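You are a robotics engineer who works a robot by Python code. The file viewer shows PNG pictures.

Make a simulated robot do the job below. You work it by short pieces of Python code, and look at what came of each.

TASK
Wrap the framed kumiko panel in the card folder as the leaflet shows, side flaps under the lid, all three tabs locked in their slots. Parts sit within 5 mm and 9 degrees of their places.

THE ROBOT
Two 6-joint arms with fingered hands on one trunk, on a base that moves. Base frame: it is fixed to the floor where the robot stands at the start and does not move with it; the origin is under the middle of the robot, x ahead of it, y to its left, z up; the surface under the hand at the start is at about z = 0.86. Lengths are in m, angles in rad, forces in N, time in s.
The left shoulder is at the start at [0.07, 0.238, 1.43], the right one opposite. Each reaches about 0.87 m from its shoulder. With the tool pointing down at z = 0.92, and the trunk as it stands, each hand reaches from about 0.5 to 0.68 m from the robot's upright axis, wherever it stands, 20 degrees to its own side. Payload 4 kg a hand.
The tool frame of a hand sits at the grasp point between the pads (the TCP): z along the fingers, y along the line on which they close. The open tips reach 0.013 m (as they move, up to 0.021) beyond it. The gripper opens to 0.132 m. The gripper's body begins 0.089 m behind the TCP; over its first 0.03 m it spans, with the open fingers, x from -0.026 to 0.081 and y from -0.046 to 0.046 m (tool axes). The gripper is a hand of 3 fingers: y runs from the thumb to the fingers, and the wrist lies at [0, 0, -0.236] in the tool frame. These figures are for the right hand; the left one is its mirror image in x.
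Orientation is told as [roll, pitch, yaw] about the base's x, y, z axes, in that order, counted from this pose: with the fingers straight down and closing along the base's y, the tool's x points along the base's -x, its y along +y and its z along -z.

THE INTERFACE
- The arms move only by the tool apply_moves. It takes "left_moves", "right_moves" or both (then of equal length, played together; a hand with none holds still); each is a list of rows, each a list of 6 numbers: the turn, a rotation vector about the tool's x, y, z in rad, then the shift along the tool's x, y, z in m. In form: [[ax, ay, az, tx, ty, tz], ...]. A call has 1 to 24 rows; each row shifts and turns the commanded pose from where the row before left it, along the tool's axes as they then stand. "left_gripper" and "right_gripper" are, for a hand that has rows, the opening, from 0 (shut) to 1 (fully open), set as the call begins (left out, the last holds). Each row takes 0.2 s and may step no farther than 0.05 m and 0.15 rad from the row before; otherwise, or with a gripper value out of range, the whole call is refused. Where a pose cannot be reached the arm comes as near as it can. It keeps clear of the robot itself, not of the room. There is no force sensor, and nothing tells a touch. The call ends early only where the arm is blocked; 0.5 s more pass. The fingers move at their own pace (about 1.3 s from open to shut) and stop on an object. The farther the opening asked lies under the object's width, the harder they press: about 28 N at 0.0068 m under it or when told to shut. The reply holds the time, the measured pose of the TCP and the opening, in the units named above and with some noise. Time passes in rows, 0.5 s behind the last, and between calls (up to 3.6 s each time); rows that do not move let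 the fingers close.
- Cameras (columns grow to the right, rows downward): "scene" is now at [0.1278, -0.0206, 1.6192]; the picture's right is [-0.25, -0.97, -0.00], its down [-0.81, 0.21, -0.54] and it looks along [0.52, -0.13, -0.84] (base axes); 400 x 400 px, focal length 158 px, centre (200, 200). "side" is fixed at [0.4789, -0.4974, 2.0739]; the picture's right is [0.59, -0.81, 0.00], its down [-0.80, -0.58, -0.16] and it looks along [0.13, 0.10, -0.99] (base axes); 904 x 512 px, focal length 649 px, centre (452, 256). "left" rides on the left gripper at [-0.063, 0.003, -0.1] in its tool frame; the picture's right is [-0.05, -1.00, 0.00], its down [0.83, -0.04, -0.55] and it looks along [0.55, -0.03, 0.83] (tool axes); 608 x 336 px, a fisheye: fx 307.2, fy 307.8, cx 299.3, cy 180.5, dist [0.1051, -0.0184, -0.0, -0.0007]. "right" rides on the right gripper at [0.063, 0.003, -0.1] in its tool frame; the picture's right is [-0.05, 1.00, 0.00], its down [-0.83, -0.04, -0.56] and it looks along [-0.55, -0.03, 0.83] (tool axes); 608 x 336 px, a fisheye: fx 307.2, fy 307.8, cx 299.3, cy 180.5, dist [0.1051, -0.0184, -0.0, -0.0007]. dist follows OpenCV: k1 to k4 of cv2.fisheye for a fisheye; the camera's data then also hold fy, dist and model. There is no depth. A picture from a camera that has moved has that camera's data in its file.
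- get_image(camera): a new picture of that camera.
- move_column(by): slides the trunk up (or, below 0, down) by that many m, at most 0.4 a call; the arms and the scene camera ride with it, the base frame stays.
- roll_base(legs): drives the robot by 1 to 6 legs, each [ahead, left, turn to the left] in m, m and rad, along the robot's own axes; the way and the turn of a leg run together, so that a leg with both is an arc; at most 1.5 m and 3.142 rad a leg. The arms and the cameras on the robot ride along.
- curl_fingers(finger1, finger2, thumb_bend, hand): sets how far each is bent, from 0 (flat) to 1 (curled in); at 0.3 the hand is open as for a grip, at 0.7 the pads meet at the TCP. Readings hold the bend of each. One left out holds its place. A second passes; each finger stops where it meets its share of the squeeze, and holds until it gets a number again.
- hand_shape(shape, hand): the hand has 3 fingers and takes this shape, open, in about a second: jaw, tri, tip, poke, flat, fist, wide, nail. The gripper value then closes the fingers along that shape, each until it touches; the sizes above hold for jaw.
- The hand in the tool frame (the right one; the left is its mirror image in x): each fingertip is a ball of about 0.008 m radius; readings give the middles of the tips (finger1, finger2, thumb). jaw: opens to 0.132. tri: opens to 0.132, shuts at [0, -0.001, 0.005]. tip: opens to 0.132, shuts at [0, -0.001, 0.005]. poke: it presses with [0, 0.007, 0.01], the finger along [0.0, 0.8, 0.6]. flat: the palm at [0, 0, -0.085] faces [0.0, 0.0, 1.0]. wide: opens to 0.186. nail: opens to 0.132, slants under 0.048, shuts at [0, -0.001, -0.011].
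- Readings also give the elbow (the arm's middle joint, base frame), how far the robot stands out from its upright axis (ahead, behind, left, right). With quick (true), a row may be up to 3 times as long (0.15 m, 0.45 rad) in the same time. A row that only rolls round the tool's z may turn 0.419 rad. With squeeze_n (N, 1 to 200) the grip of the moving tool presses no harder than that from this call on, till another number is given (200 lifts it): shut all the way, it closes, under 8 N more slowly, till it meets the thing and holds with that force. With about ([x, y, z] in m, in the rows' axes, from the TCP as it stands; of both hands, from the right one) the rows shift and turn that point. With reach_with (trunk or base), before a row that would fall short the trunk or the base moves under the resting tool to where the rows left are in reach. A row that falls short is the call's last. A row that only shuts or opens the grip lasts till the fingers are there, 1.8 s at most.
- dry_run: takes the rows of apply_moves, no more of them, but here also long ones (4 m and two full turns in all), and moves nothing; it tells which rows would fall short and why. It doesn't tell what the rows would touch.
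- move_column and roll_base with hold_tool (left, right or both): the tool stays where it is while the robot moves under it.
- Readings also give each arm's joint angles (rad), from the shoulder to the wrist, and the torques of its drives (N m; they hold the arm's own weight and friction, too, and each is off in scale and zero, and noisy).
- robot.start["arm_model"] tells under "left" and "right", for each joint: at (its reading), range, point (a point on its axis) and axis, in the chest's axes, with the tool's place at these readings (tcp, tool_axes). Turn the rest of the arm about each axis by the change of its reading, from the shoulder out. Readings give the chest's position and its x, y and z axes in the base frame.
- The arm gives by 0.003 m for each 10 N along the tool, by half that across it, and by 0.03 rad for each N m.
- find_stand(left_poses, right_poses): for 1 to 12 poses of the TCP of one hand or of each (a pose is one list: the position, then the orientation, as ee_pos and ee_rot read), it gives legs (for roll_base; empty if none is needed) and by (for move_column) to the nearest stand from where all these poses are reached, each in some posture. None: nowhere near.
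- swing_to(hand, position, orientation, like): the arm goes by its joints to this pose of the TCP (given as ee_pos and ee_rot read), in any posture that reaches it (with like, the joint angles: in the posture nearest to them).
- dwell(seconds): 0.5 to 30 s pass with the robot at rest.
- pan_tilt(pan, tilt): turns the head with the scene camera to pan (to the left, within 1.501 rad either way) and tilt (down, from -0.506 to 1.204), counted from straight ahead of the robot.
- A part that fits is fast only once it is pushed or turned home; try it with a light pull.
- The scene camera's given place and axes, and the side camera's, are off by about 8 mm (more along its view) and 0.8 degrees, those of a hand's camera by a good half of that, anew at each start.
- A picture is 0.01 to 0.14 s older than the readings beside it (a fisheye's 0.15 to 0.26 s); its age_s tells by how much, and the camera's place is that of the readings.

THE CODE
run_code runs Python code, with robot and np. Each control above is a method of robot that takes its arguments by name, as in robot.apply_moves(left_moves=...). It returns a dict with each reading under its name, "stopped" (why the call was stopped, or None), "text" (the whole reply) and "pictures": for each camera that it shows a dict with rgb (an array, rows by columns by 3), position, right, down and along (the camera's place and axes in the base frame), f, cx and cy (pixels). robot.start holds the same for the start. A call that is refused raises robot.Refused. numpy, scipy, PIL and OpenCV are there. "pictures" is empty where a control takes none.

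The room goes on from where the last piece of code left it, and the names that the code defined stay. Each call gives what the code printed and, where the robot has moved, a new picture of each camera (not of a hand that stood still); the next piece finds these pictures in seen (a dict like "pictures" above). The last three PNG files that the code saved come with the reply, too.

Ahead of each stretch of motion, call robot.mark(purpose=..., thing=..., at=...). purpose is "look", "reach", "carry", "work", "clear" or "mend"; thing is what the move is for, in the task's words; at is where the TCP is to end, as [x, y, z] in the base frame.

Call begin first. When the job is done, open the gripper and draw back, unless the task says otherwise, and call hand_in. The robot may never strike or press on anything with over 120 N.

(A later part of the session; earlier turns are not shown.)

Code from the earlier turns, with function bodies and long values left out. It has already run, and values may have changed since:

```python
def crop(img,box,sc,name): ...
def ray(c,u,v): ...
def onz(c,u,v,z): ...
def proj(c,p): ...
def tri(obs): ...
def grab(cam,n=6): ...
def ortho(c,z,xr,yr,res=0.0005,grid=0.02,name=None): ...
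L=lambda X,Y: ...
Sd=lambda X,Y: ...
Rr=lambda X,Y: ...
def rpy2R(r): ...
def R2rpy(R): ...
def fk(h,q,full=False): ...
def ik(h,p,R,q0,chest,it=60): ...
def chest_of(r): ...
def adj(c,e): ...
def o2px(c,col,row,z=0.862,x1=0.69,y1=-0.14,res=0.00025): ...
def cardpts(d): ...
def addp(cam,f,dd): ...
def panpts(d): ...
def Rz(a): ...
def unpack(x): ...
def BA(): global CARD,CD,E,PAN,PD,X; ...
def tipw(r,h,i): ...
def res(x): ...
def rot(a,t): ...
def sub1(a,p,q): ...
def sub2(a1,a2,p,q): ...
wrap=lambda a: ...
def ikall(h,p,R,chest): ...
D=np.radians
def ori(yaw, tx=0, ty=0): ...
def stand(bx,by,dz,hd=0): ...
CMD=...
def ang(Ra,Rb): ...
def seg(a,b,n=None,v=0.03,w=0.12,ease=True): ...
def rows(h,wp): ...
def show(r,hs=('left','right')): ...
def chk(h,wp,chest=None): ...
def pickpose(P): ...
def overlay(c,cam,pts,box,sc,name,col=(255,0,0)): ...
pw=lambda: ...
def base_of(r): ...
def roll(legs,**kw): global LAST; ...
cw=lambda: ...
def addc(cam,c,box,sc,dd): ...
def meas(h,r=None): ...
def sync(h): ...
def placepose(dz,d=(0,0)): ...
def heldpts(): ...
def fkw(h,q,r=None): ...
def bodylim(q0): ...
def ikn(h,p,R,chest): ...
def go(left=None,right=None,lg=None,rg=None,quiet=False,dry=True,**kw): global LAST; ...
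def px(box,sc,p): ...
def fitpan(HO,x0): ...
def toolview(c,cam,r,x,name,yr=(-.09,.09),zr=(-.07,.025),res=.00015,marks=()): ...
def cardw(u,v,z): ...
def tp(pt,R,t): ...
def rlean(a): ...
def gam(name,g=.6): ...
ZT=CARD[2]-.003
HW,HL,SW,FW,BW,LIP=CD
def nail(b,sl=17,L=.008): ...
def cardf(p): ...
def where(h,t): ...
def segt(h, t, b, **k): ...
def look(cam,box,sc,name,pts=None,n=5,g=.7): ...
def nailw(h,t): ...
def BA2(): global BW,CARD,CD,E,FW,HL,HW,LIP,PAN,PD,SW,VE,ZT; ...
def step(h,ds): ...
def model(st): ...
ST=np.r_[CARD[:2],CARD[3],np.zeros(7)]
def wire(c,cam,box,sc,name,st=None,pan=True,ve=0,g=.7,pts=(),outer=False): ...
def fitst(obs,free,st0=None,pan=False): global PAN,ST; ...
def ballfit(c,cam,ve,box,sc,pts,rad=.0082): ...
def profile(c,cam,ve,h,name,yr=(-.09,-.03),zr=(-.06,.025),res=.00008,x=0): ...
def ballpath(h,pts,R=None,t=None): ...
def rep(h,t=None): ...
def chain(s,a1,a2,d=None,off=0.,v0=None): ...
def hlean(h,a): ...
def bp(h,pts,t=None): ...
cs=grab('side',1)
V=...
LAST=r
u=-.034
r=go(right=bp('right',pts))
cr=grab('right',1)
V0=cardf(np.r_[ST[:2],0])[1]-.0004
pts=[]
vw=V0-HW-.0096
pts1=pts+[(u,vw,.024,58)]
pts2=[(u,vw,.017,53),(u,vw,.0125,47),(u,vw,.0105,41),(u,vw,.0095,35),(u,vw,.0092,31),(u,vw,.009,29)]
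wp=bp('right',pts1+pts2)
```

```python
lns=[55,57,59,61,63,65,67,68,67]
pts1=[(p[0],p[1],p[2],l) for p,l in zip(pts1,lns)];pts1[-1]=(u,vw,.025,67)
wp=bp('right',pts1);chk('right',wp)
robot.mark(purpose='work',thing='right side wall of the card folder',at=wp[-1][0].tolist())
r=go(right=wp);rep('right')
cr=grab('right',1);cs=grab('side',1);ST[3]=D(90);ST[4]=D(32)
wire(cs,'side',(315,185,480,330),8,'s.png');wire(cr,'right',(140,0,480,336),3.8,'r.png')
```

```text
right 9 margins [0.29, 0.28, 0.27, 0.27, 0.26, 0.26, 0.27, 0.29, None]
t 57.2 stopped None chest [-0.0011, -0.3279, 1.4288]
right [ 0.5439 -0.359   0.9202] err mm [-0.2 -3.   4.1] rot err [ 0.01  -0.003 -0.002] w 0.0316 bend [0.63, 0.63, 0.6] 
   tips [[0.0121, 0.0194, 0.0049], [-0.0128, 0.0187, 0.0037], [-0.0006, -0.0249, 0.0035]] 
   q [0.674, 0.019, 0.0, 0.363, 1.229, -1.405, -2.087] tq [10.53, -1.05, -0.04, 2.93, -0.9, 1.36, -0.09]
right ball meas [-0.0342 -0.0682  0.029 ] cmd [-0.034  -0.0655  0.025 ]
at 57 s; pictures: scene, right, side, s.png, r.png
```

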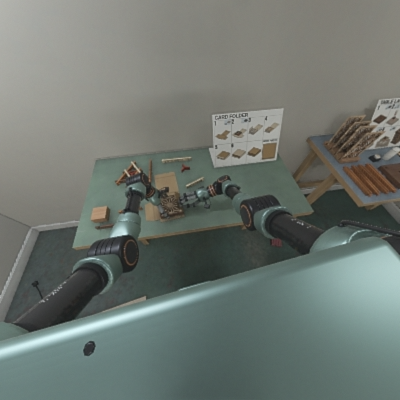

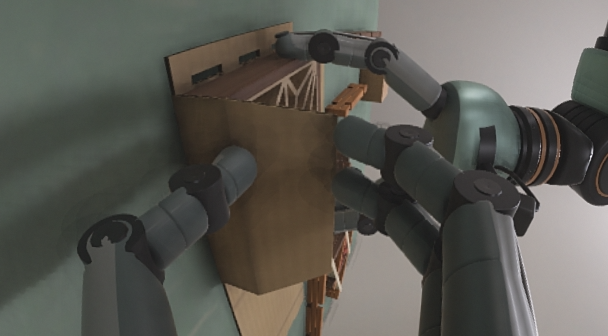

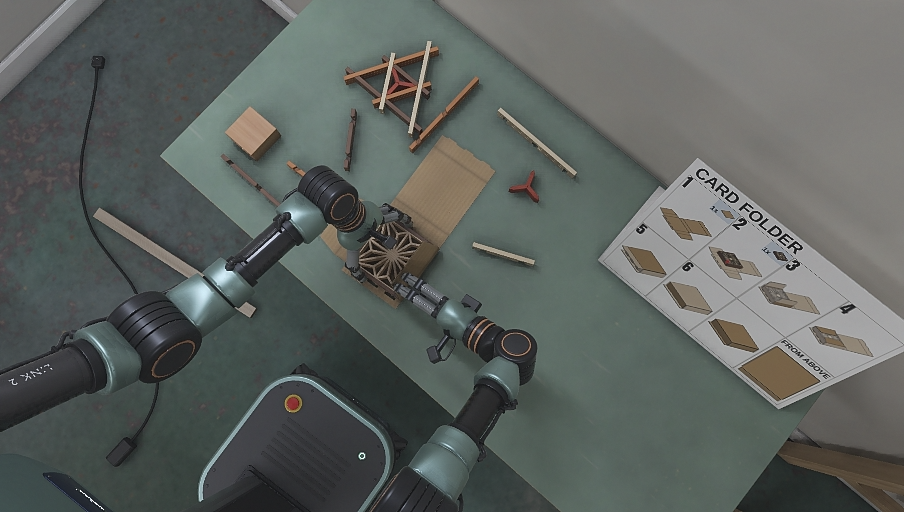

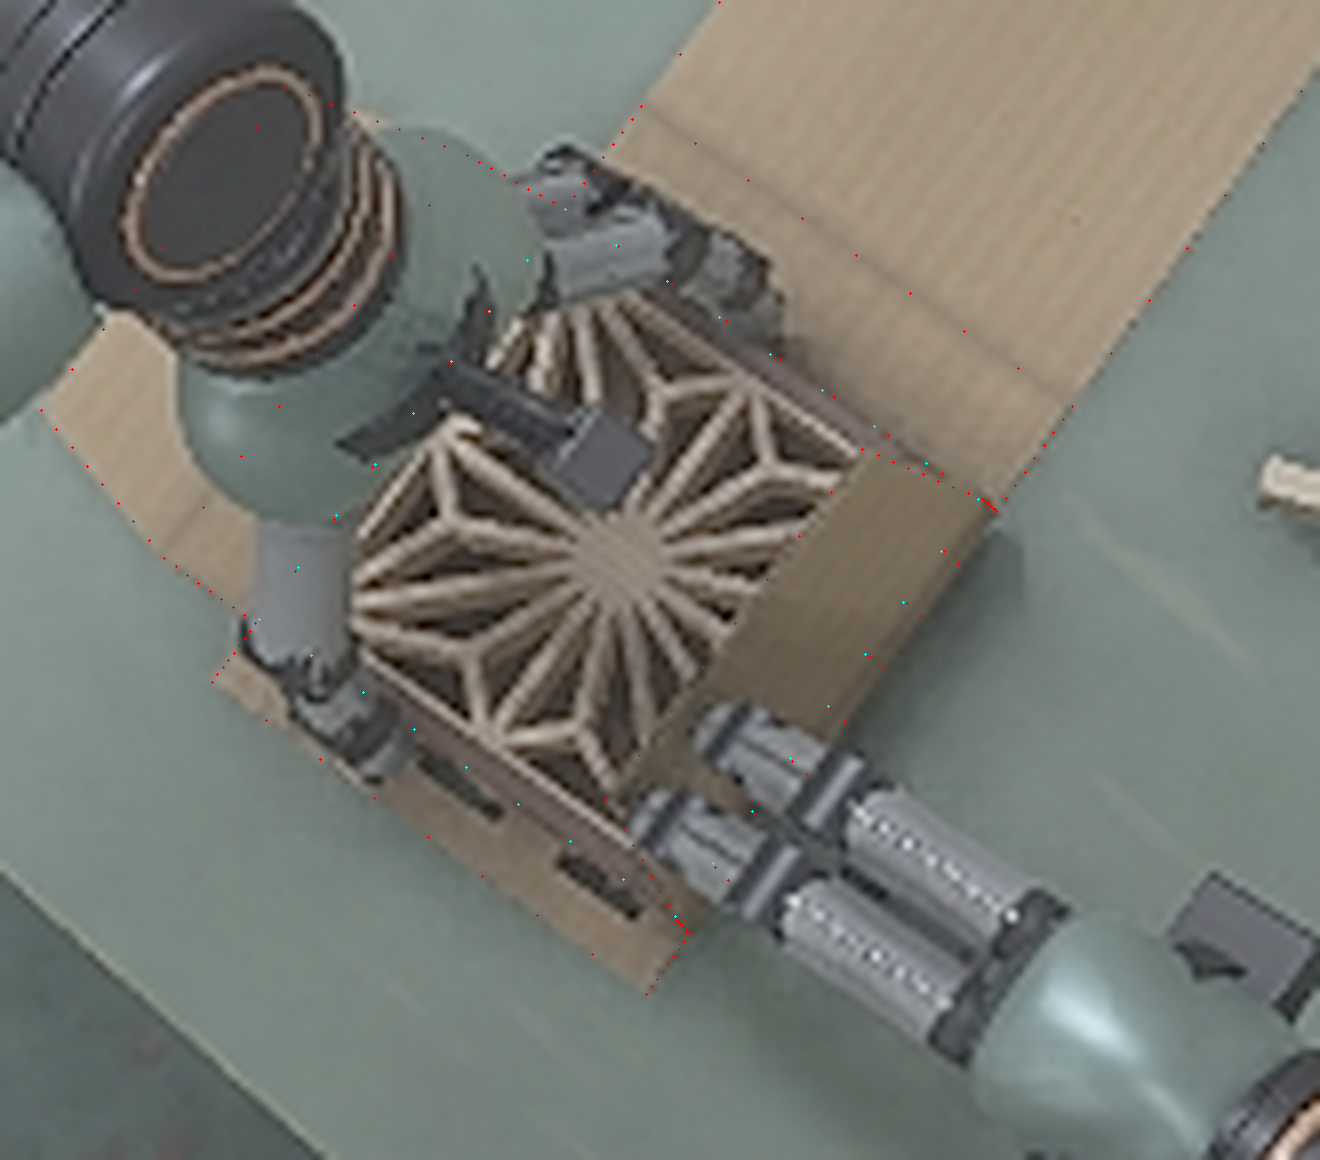

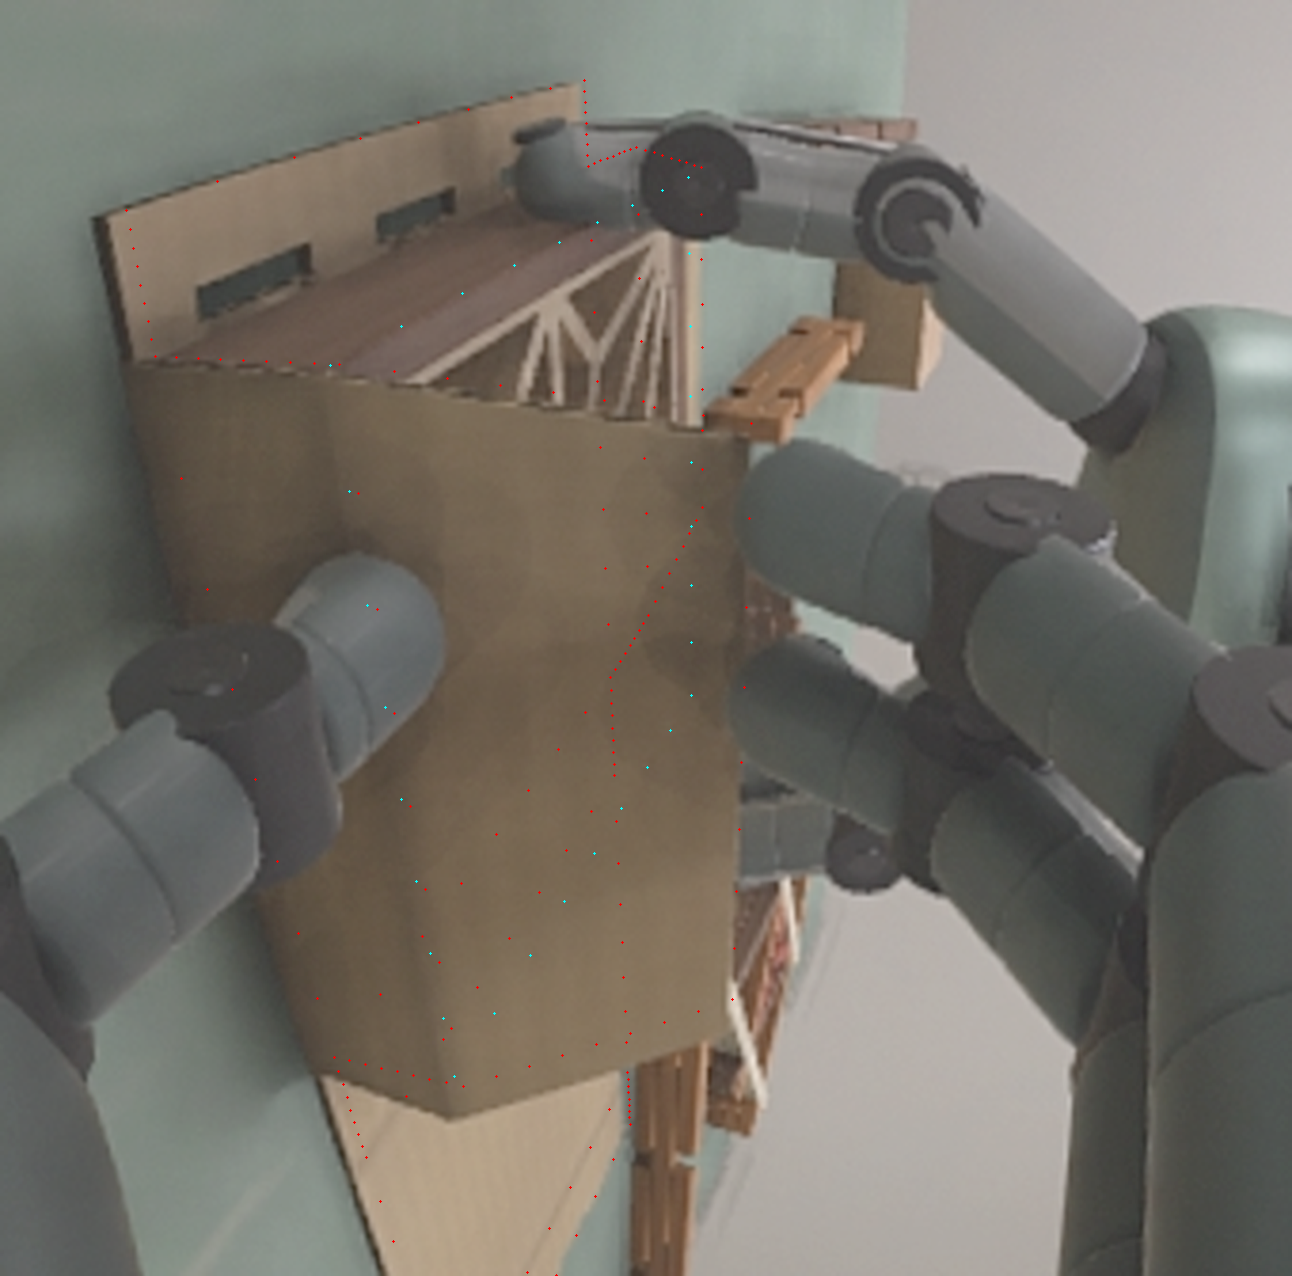

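```python
u=-.032
pts2=[(-.034,vw-.004,.025,66),(-.034,vw-.004,.020,62),(u,vw-.003,.016,56),(u,vw-.0025,.013,49),(u,vw-.002,.011,43),(u,vw-.0015,.010,37),(u,vw-.001,.0095,33),(u,vw-.0005,.0092,30.5),(u,vw-.0005,.0092,30.5)]
wp=bp('right',pts2);chk('right',wp)
robot.mark(purpose='work',thing='right side flap of the card folder',at=wp[-1][0].tolist())
r=go(right=wp);rep('right');print([cardf(tipw(LAST,'right',i)) for i in range(3)])
cr=grab('right',1);cs=grab('side',1);ST[3]=D(90);ST[4]=D(90)
wire(cs,'side',(315,185,480,330),8,'s.png');wire(cr,'right',(140,0,480,336),3.8,'r.png',outer=True)
```

```text
right 9 margins [None, 0.28, 0.23, 0.18, 0.13, 0.09, 0.05, 0.03, 0.03]
t 59.5 stopped None chest [0.0005, -0.3274, 1.4282]
right [ 0.5471 -0.3393  0.8908] err mm [1.3 0.3 1.7] rot err [ 0.004 -0.008  0.003] w 0.0436 bend [0.63, 0.63, 0.48] 
   tips [[0.0126, 0.019, 0.0054], [-0.0118, 0.0198, 0.0049], [-0.0003, -0.0377, 0.0025]] 
   q [0.476, -0.199, 0.0, 0.962, 0.363, -1.41, -1.559] tq [10.59, -4.38, -0.01, 4.65, 0.35, 0.23, -0.01]
right ball meas [-0.0304 -0.0656  0.0108] cmd [-0.032  -0.066   0.0092]
[array([-0.0433, -0.0212,  0.0357]), array([-0.019 , -0.0207,  0.0367]), array([-0.0301, -0.0714,  0.0094])]
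at 59 s; pictures: scene, right, side, s.png, r.png
```

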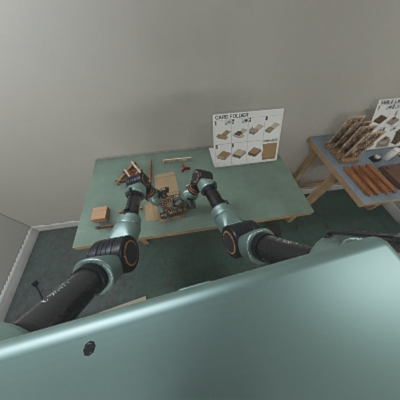

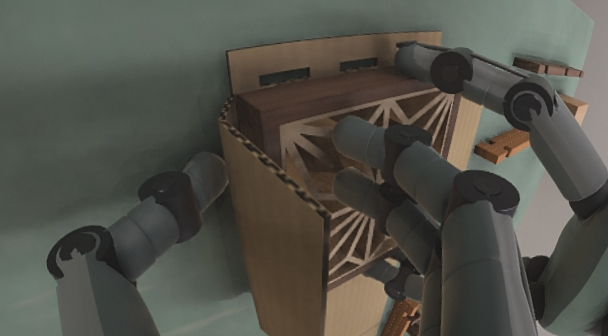

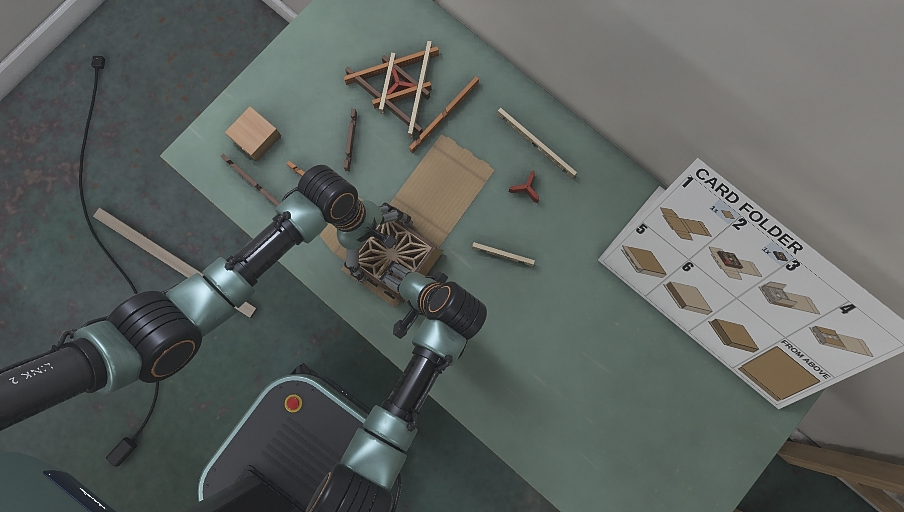

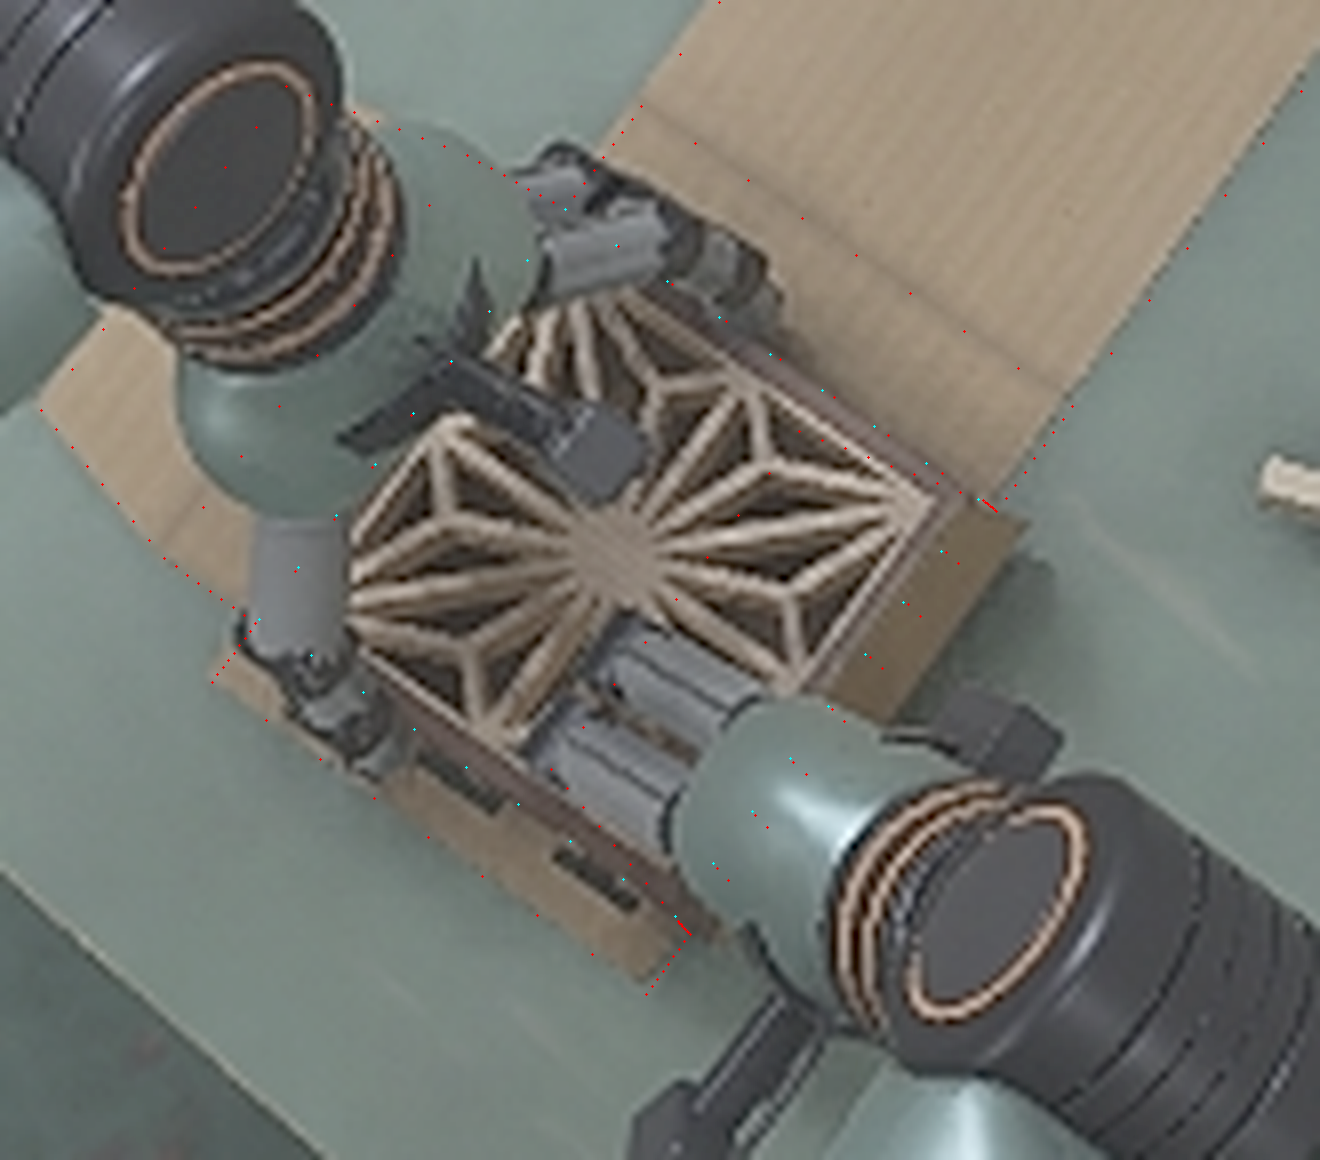

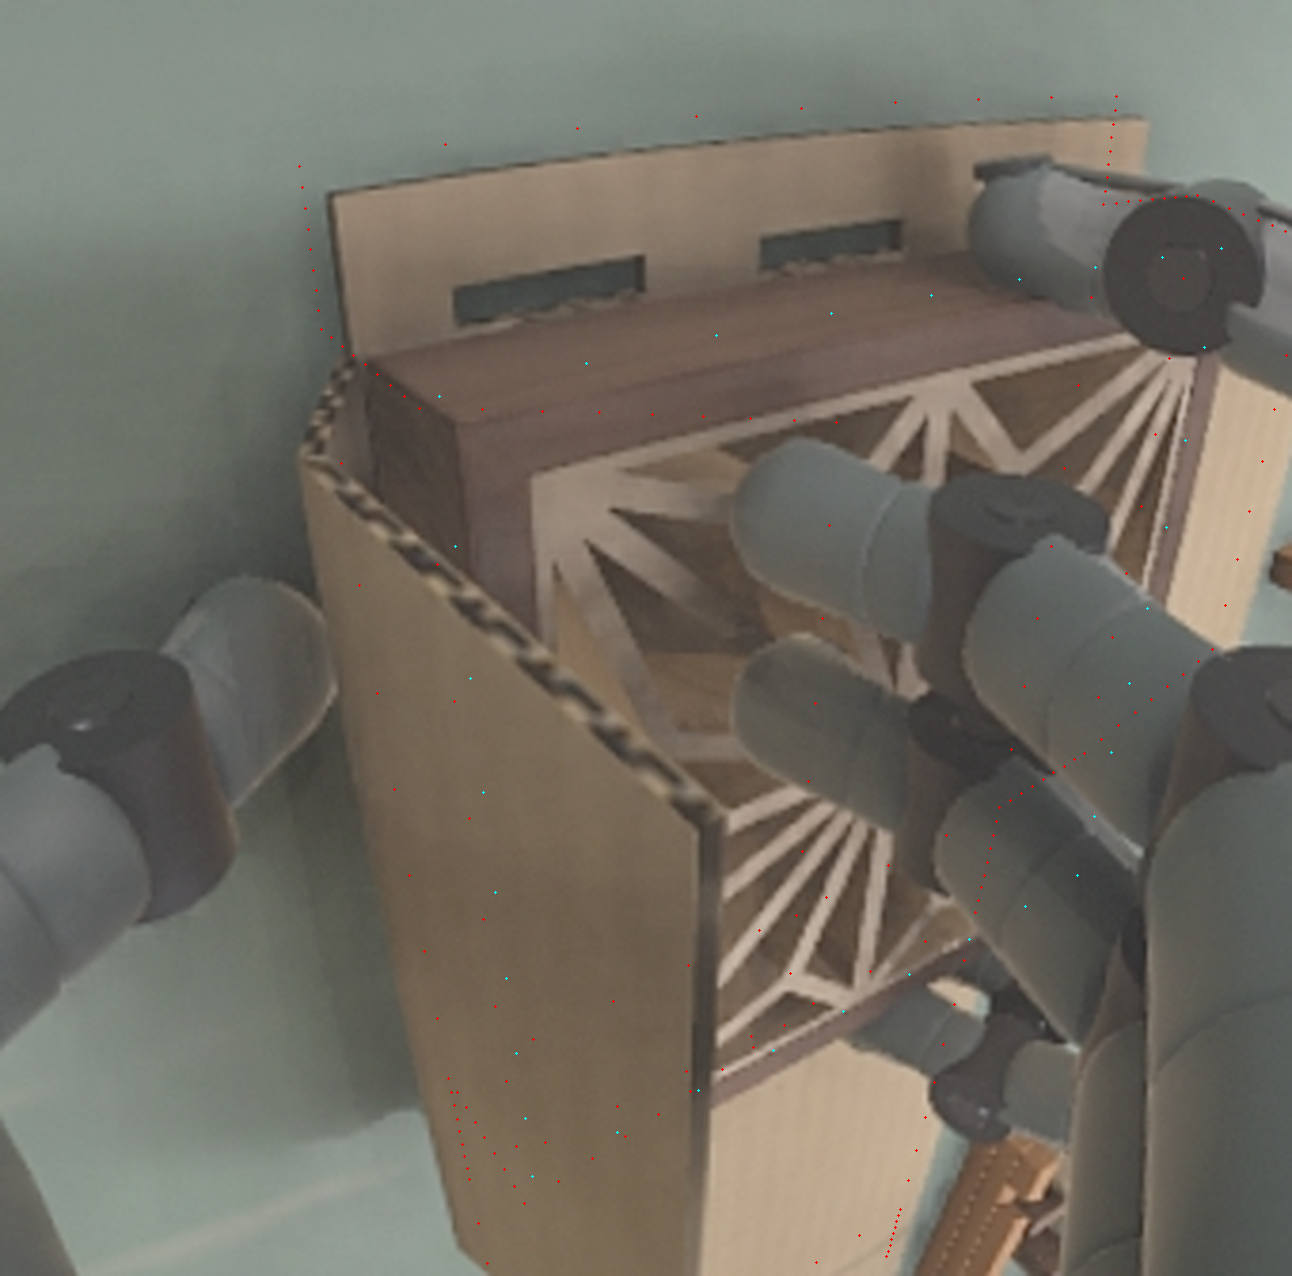

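```python
robot.mark(purpose='mend',thing='right side flap, which slipped past the fingers',at=cardw(-.03,-.095,ZT+.06).tolist())
u=-.03
pts=[(u,-.074,.014,32),(u,-.079,.030,33),(u,-.081,.050,35),(u,-.092,.060,36),(u,-.112,.060,36),(u,-.124,.057,36)]
r=go(right=bp('right',pts),quiet=True)
r=robot.hand_shape(shape='nail',hand='right');LAST=r;print(r['right_fingertips'],r['right_width'])
p,R=CMD['right']
r=go(right=seg(CMD['right'],(p+[0,-.002,-.012],R),n=6),rg=0.028/.132);print([cardf(tipw(LAST,'right',i)) for i in range(3)])
cr=grab('right',1);cs=grab('side',1);ST[3]=D(62);ST[4]=D(38)
wire(cs,'side',(315,185,480,330),8,'s.png');wire(cr,'right',(140,0,480,336),3.8,'r.png',outer=True);toolview(cr,'right',LAST,.009,'l.png')
```

```text
[[0.012, 0.0721, 0.0065], [-0.0126, 0.0709, 0.0058], [-0.0001, -0.0734, 0.0049]] 0.1215
t 63.7 stopped None chest [0.0004, -0.3264, 1.4278]
right [ 0.5469 -0.4013  0.9292] err mm [-2.1  0.3  1.9] rot err [ 0.001 -0.005 -0.   ] w 0.0475 bend [0.64, 0.64, 0.42] 
   tips [[0.0118, 0.0251, -0.0107], [-0.0115, 0.0258, -0.0112], [0.0005, -0.0372, -0.0046]] 
   q [0.442, -0.047, 0.0, 1.124, 0.586, -1.56, -1.576] tq [13.32, -1.95, 0.05, 6.0, 0.43, 0.02, 0.02]
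[array([-0.044 , -0.0882,  0.0925]), array([-0.0207, -0.088 ,  0.0934]), array([-0.0325, -0.135 ,  0.051 ])]
at 64 s; pictures: scene, right, side, s.png, r.png, l.png
```

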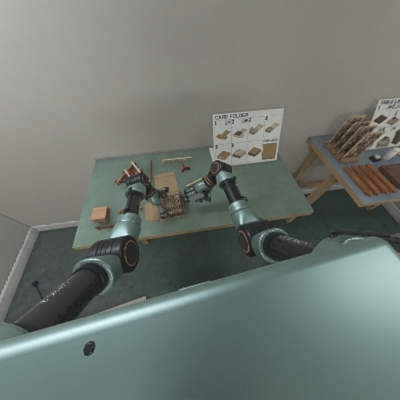

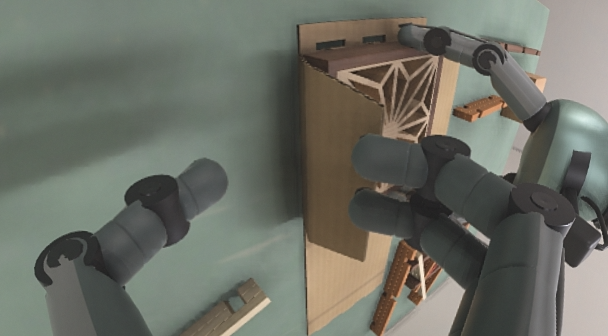

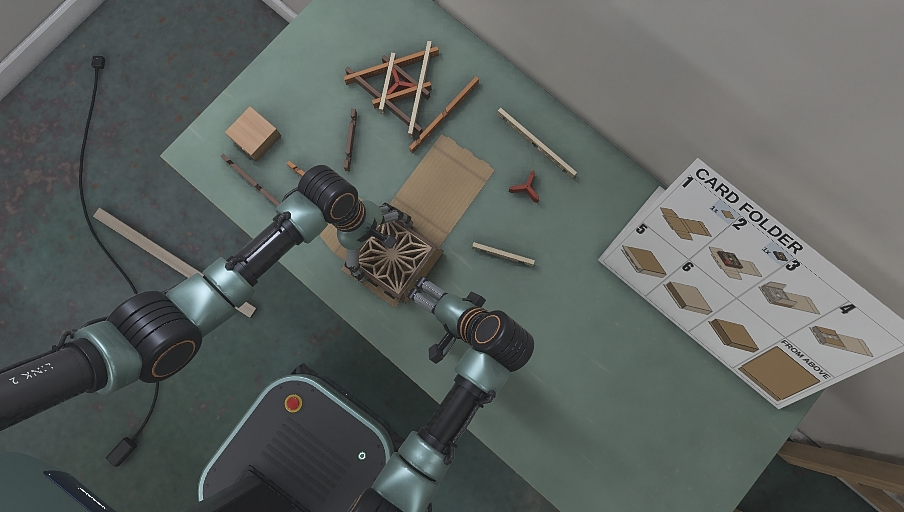

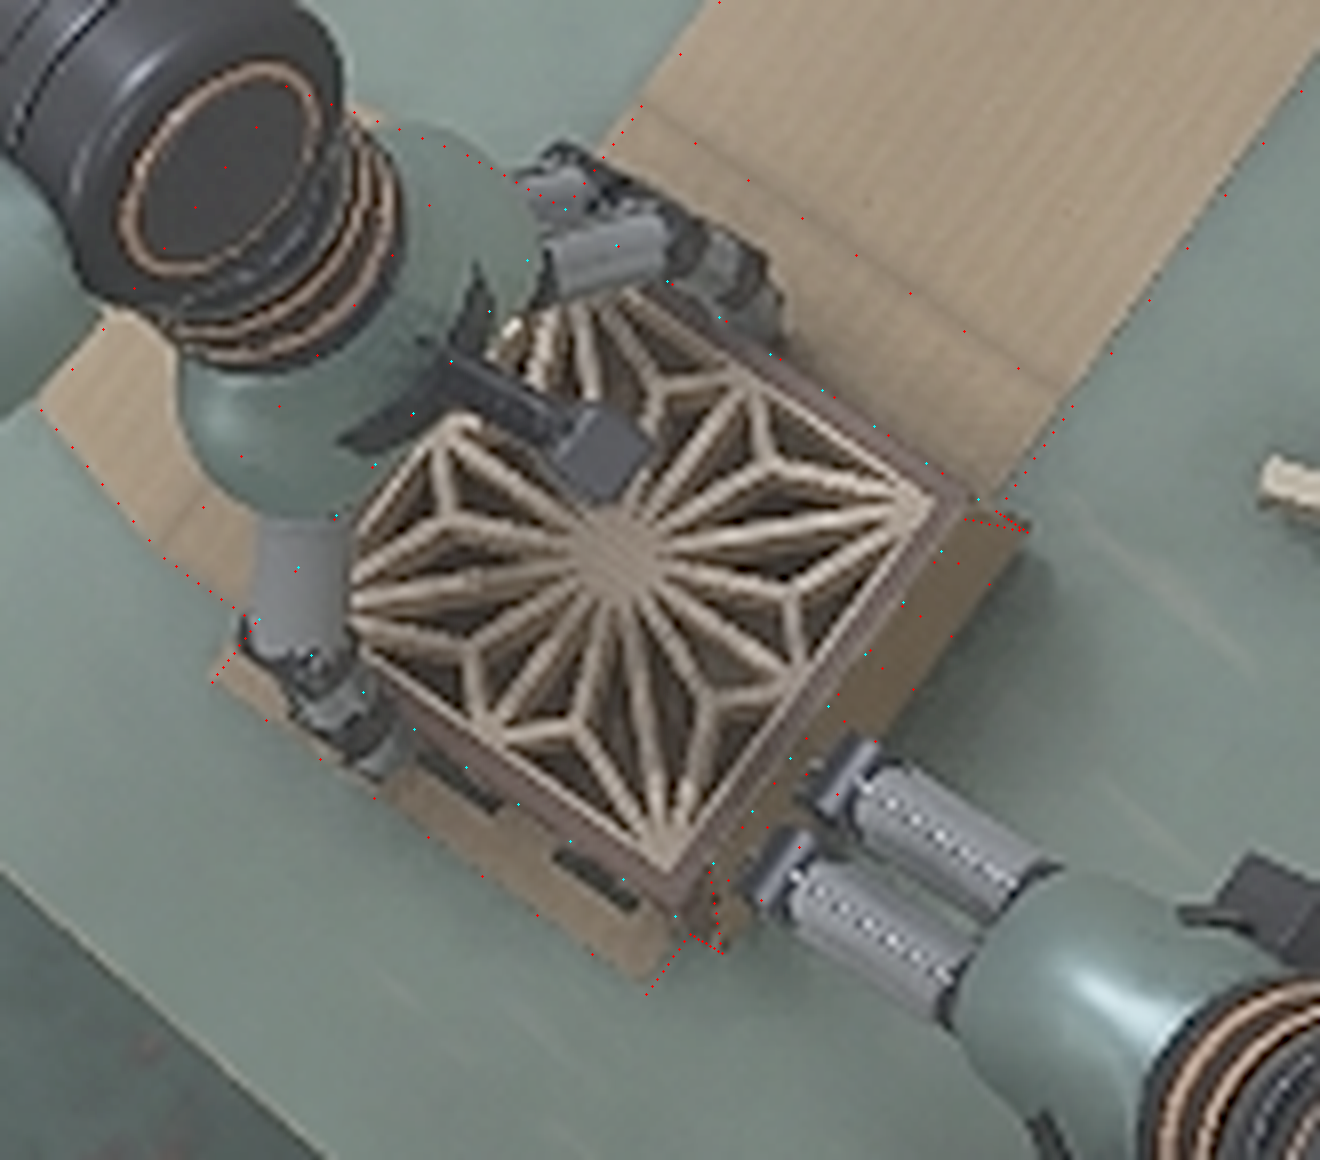

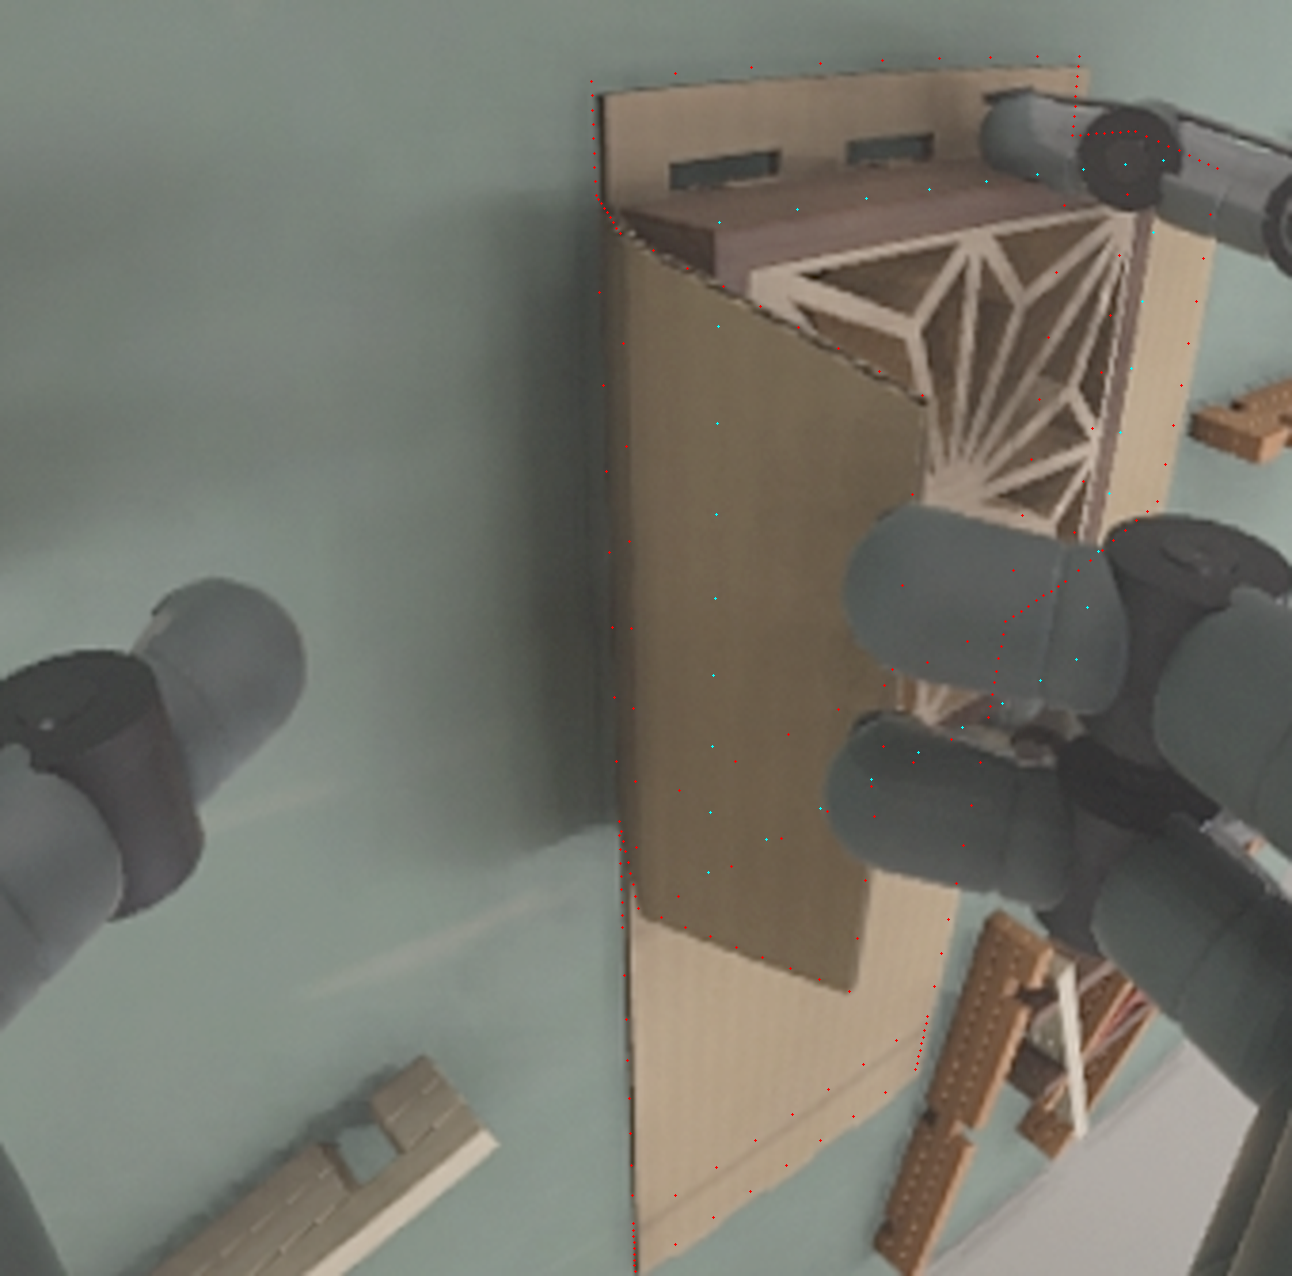

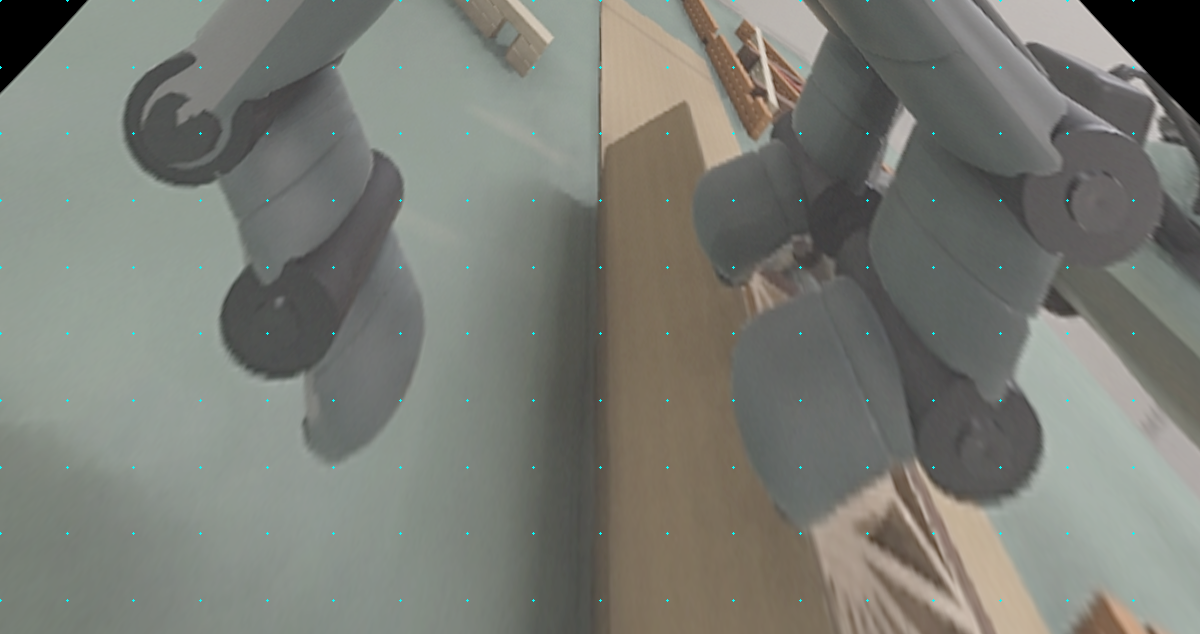

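```python
robot.mark(purpose='reach',thing='right side flap of the card folder',at=cardw(-.03,-.105,ZT+.035).tolist())
FT=np.array([0,.019,-.013])
pts=[(u,-.092,.082,35),(u,-.093,.070,34),(u,-.093,.060,33),(u,-.091,.055,32),(u,-.089,.053,32)]
r=go(right=bp('right',pts,FT),rg=0.024/.132);print([cardf(tipw(LAST,'right',i)) for i in range(3)])
cr=grab('right',1);toolview(cr,'right',LAST,.009,'l.png');toolview(cr,'right',LAST,.021,'r.png')
```

```text
t 65.5 stopped None chest [0.0003, -0.3263, 1.4278]
right [ 0.5475 -0.3969  0.8936] err mm [-1.4  0.4  1.6] rot err [ 0.006 -0.005  0.003] w 0.0232 bend [0.68, 0.68, 0.51] 
   tips [[0.0116, 0.0196, -0.0111], [-0.0122, 0.0203, -0.011], [0.0002, -0.0214, -0.0124]] 
   q [0.461, -0.079, 0.0, 1.005, 0.496, -1.464, -1.611] tq [12.57, -2.8, 0.12, 6.29, 0.33, 0.07, -0.03]
[array([-0.0432, -0.0872,  0.0534]), array([-0.0194, -0.0865,  0.0538]), array([-0.0316, -0.1226,  0.0326])]
at 65 s; pictures: scene, right, side, l.png, r.png
```

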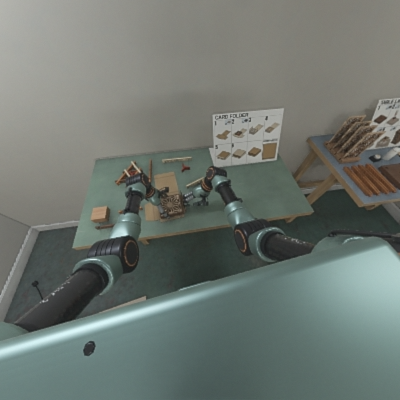

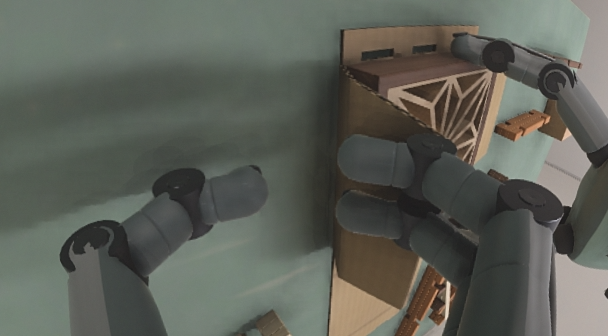

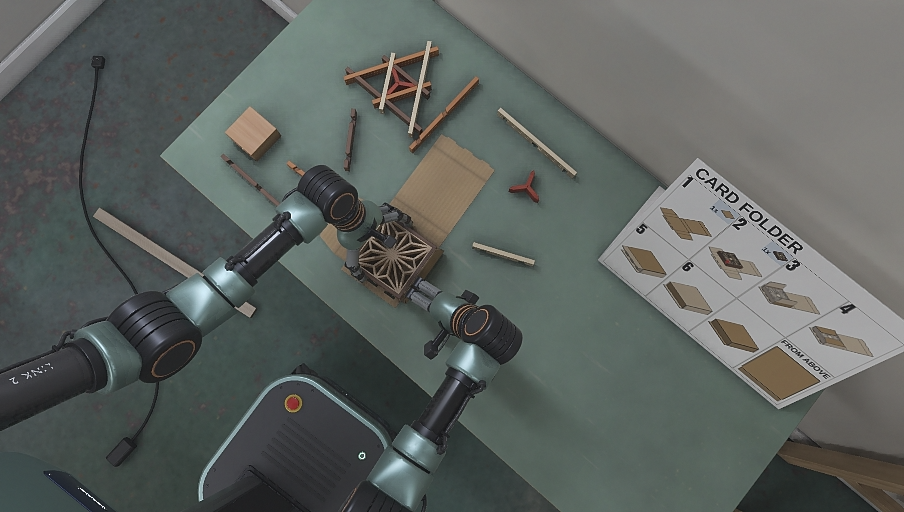

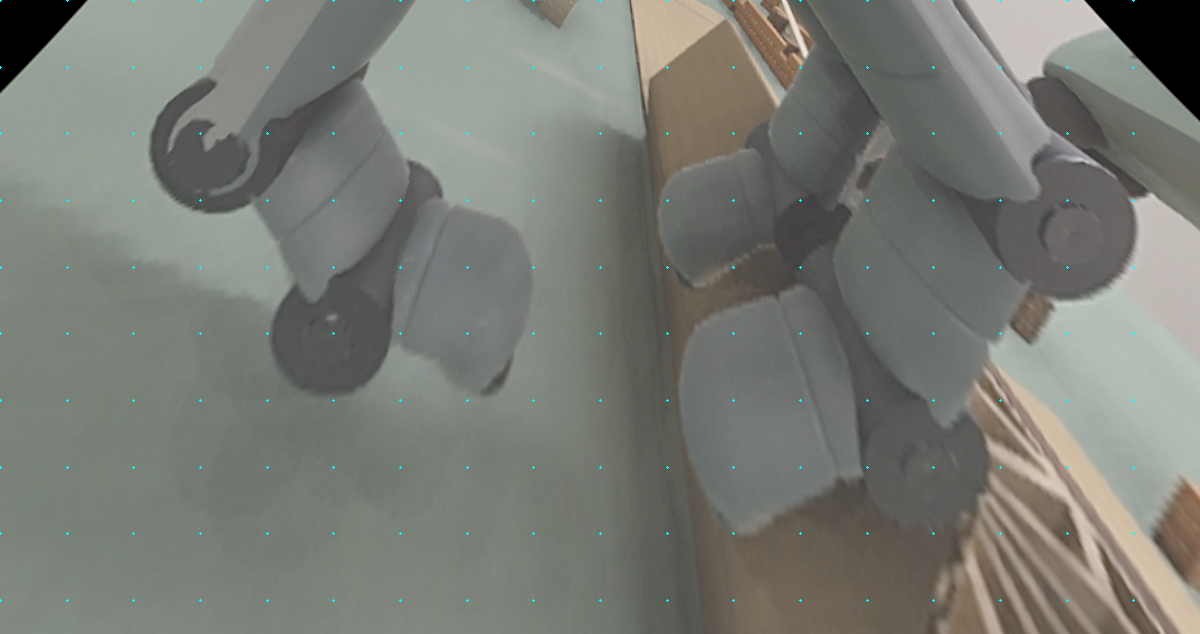

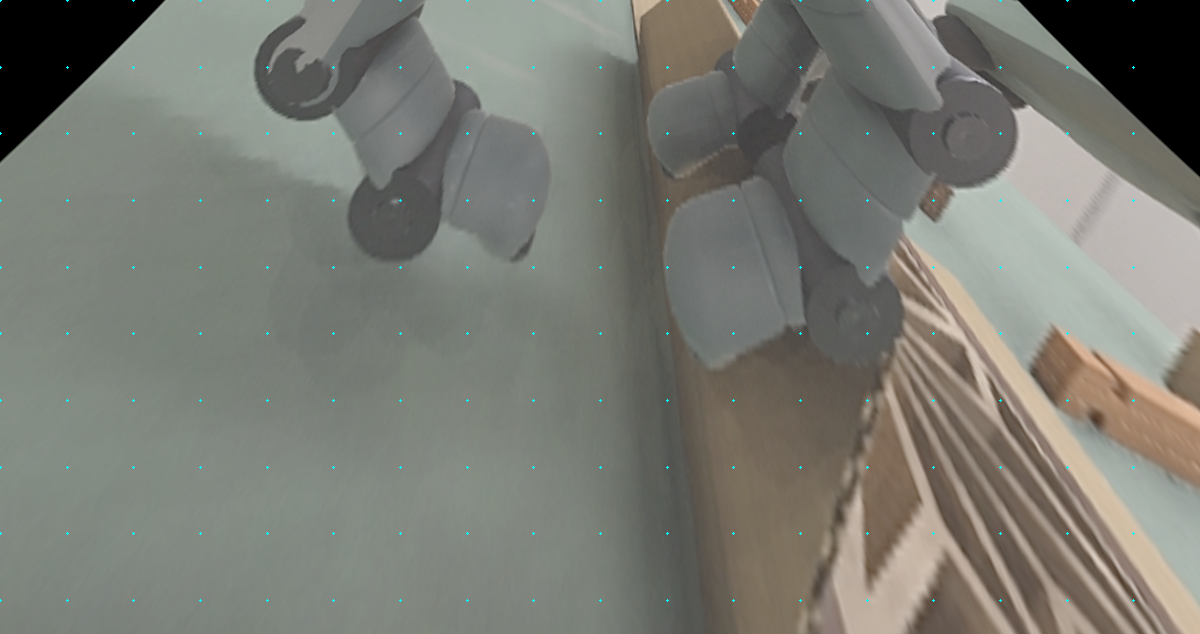

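```python
V=fitst([('side',cs,(315,185),8,{'lipL':(207,670),'lipR':(639,985),'s3':(595,880),'LN':(34,398),'cR':(1066,390),'p.C':(615,552),'p.iFR':(934,502),'p.iNR':(665,870)})],[0,1,2],pan=True)
V0=cardf(np.r_[ST[:2],0])[1]+(-.03)*(ST[2]-CARD[3]);print(V0)
FT=np.array([0,.02,-.011]);TT=np.array([0,-.0214,-.0124])
vf=V0-HW-.0013-.0088+.0365-.0008
pts=[(u,-.078,.053,32),(u,-.064,.0535,32),(u,-.052,.052,32),(u,-.042,.049,31.5),(u,-.034,.045,31),(u,vf-.0015,.041,31),(u,vf,.0375,31),(u,vf,.035,31),(u,vf,.035,31)]
wp=bp('right',pts,FT);chk('right',wp);print(vf)
robot.mark(purpose='work',thing='right side flap of the card folder',at=wp[-1][0].tolist())
r=go(right=wp);print([cardf(tipw(LAST,'right',i)) for i in range(3)])
cr=grab('right',1);cs=grab('side',1);ST[3]=D(90);ST[4]=D(90)
wire(cs,'side',(315,185,480,330),8,'s.png');wire(cr,'right',(140,0,480,336),3.8,'r.png',outer=True)
```

```text
card [ 0.5795 -0.2875  0.0104] angles [62. 38.  0.  0.  0.  0.  0.] panel [ 0.579  -0.2904  0.0059] offset mm [-0.499  -2.8443] deg -0.26 
res px [-0.2  0.1  0.2 -0.4 -0.  -0.6  0.1  0.3 -0.1  0.6  0.1  0.1  0.  -0.1 -0.1 -0. ]
0.011161409209369961
right 9 margins [0.13, 0.1, 0.08, 0.07, 0.05, 0.05, 0.05, 0.05, 0.05]
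-0.026781856319331544
t 67.7 stopped None chest [0.0003, -0.3272, 1.4279]
right [ 0.5474 -0.3408  0.8779] err mm [-0.3 -3.5  2.6] rot err [-0.002 -0.006  0.003] w 0.0254 bend [0.68, 0.68, 0.51] 
   tips [[0.0116, 0.0196, -0.0111], [-0.0122, 0.0203, -0.011], [0.0008, -0.0223, -0.0125]] 
   q [0.501, -0.192, 0.0, 0.881, 0.38, -1.361, -1.58] tq [11.16, -6.2, -0.03, 4.48, 0.58, 0.43, 0.01]
[array([-0.0421, -0.0307,  0.0374]), array([-0.0183, -0.0299,  0.0378]), array([-0.0311, -0.0673,  0.0171])]
at 68 s; pictures: scene, right, side, s.png, r.png
```

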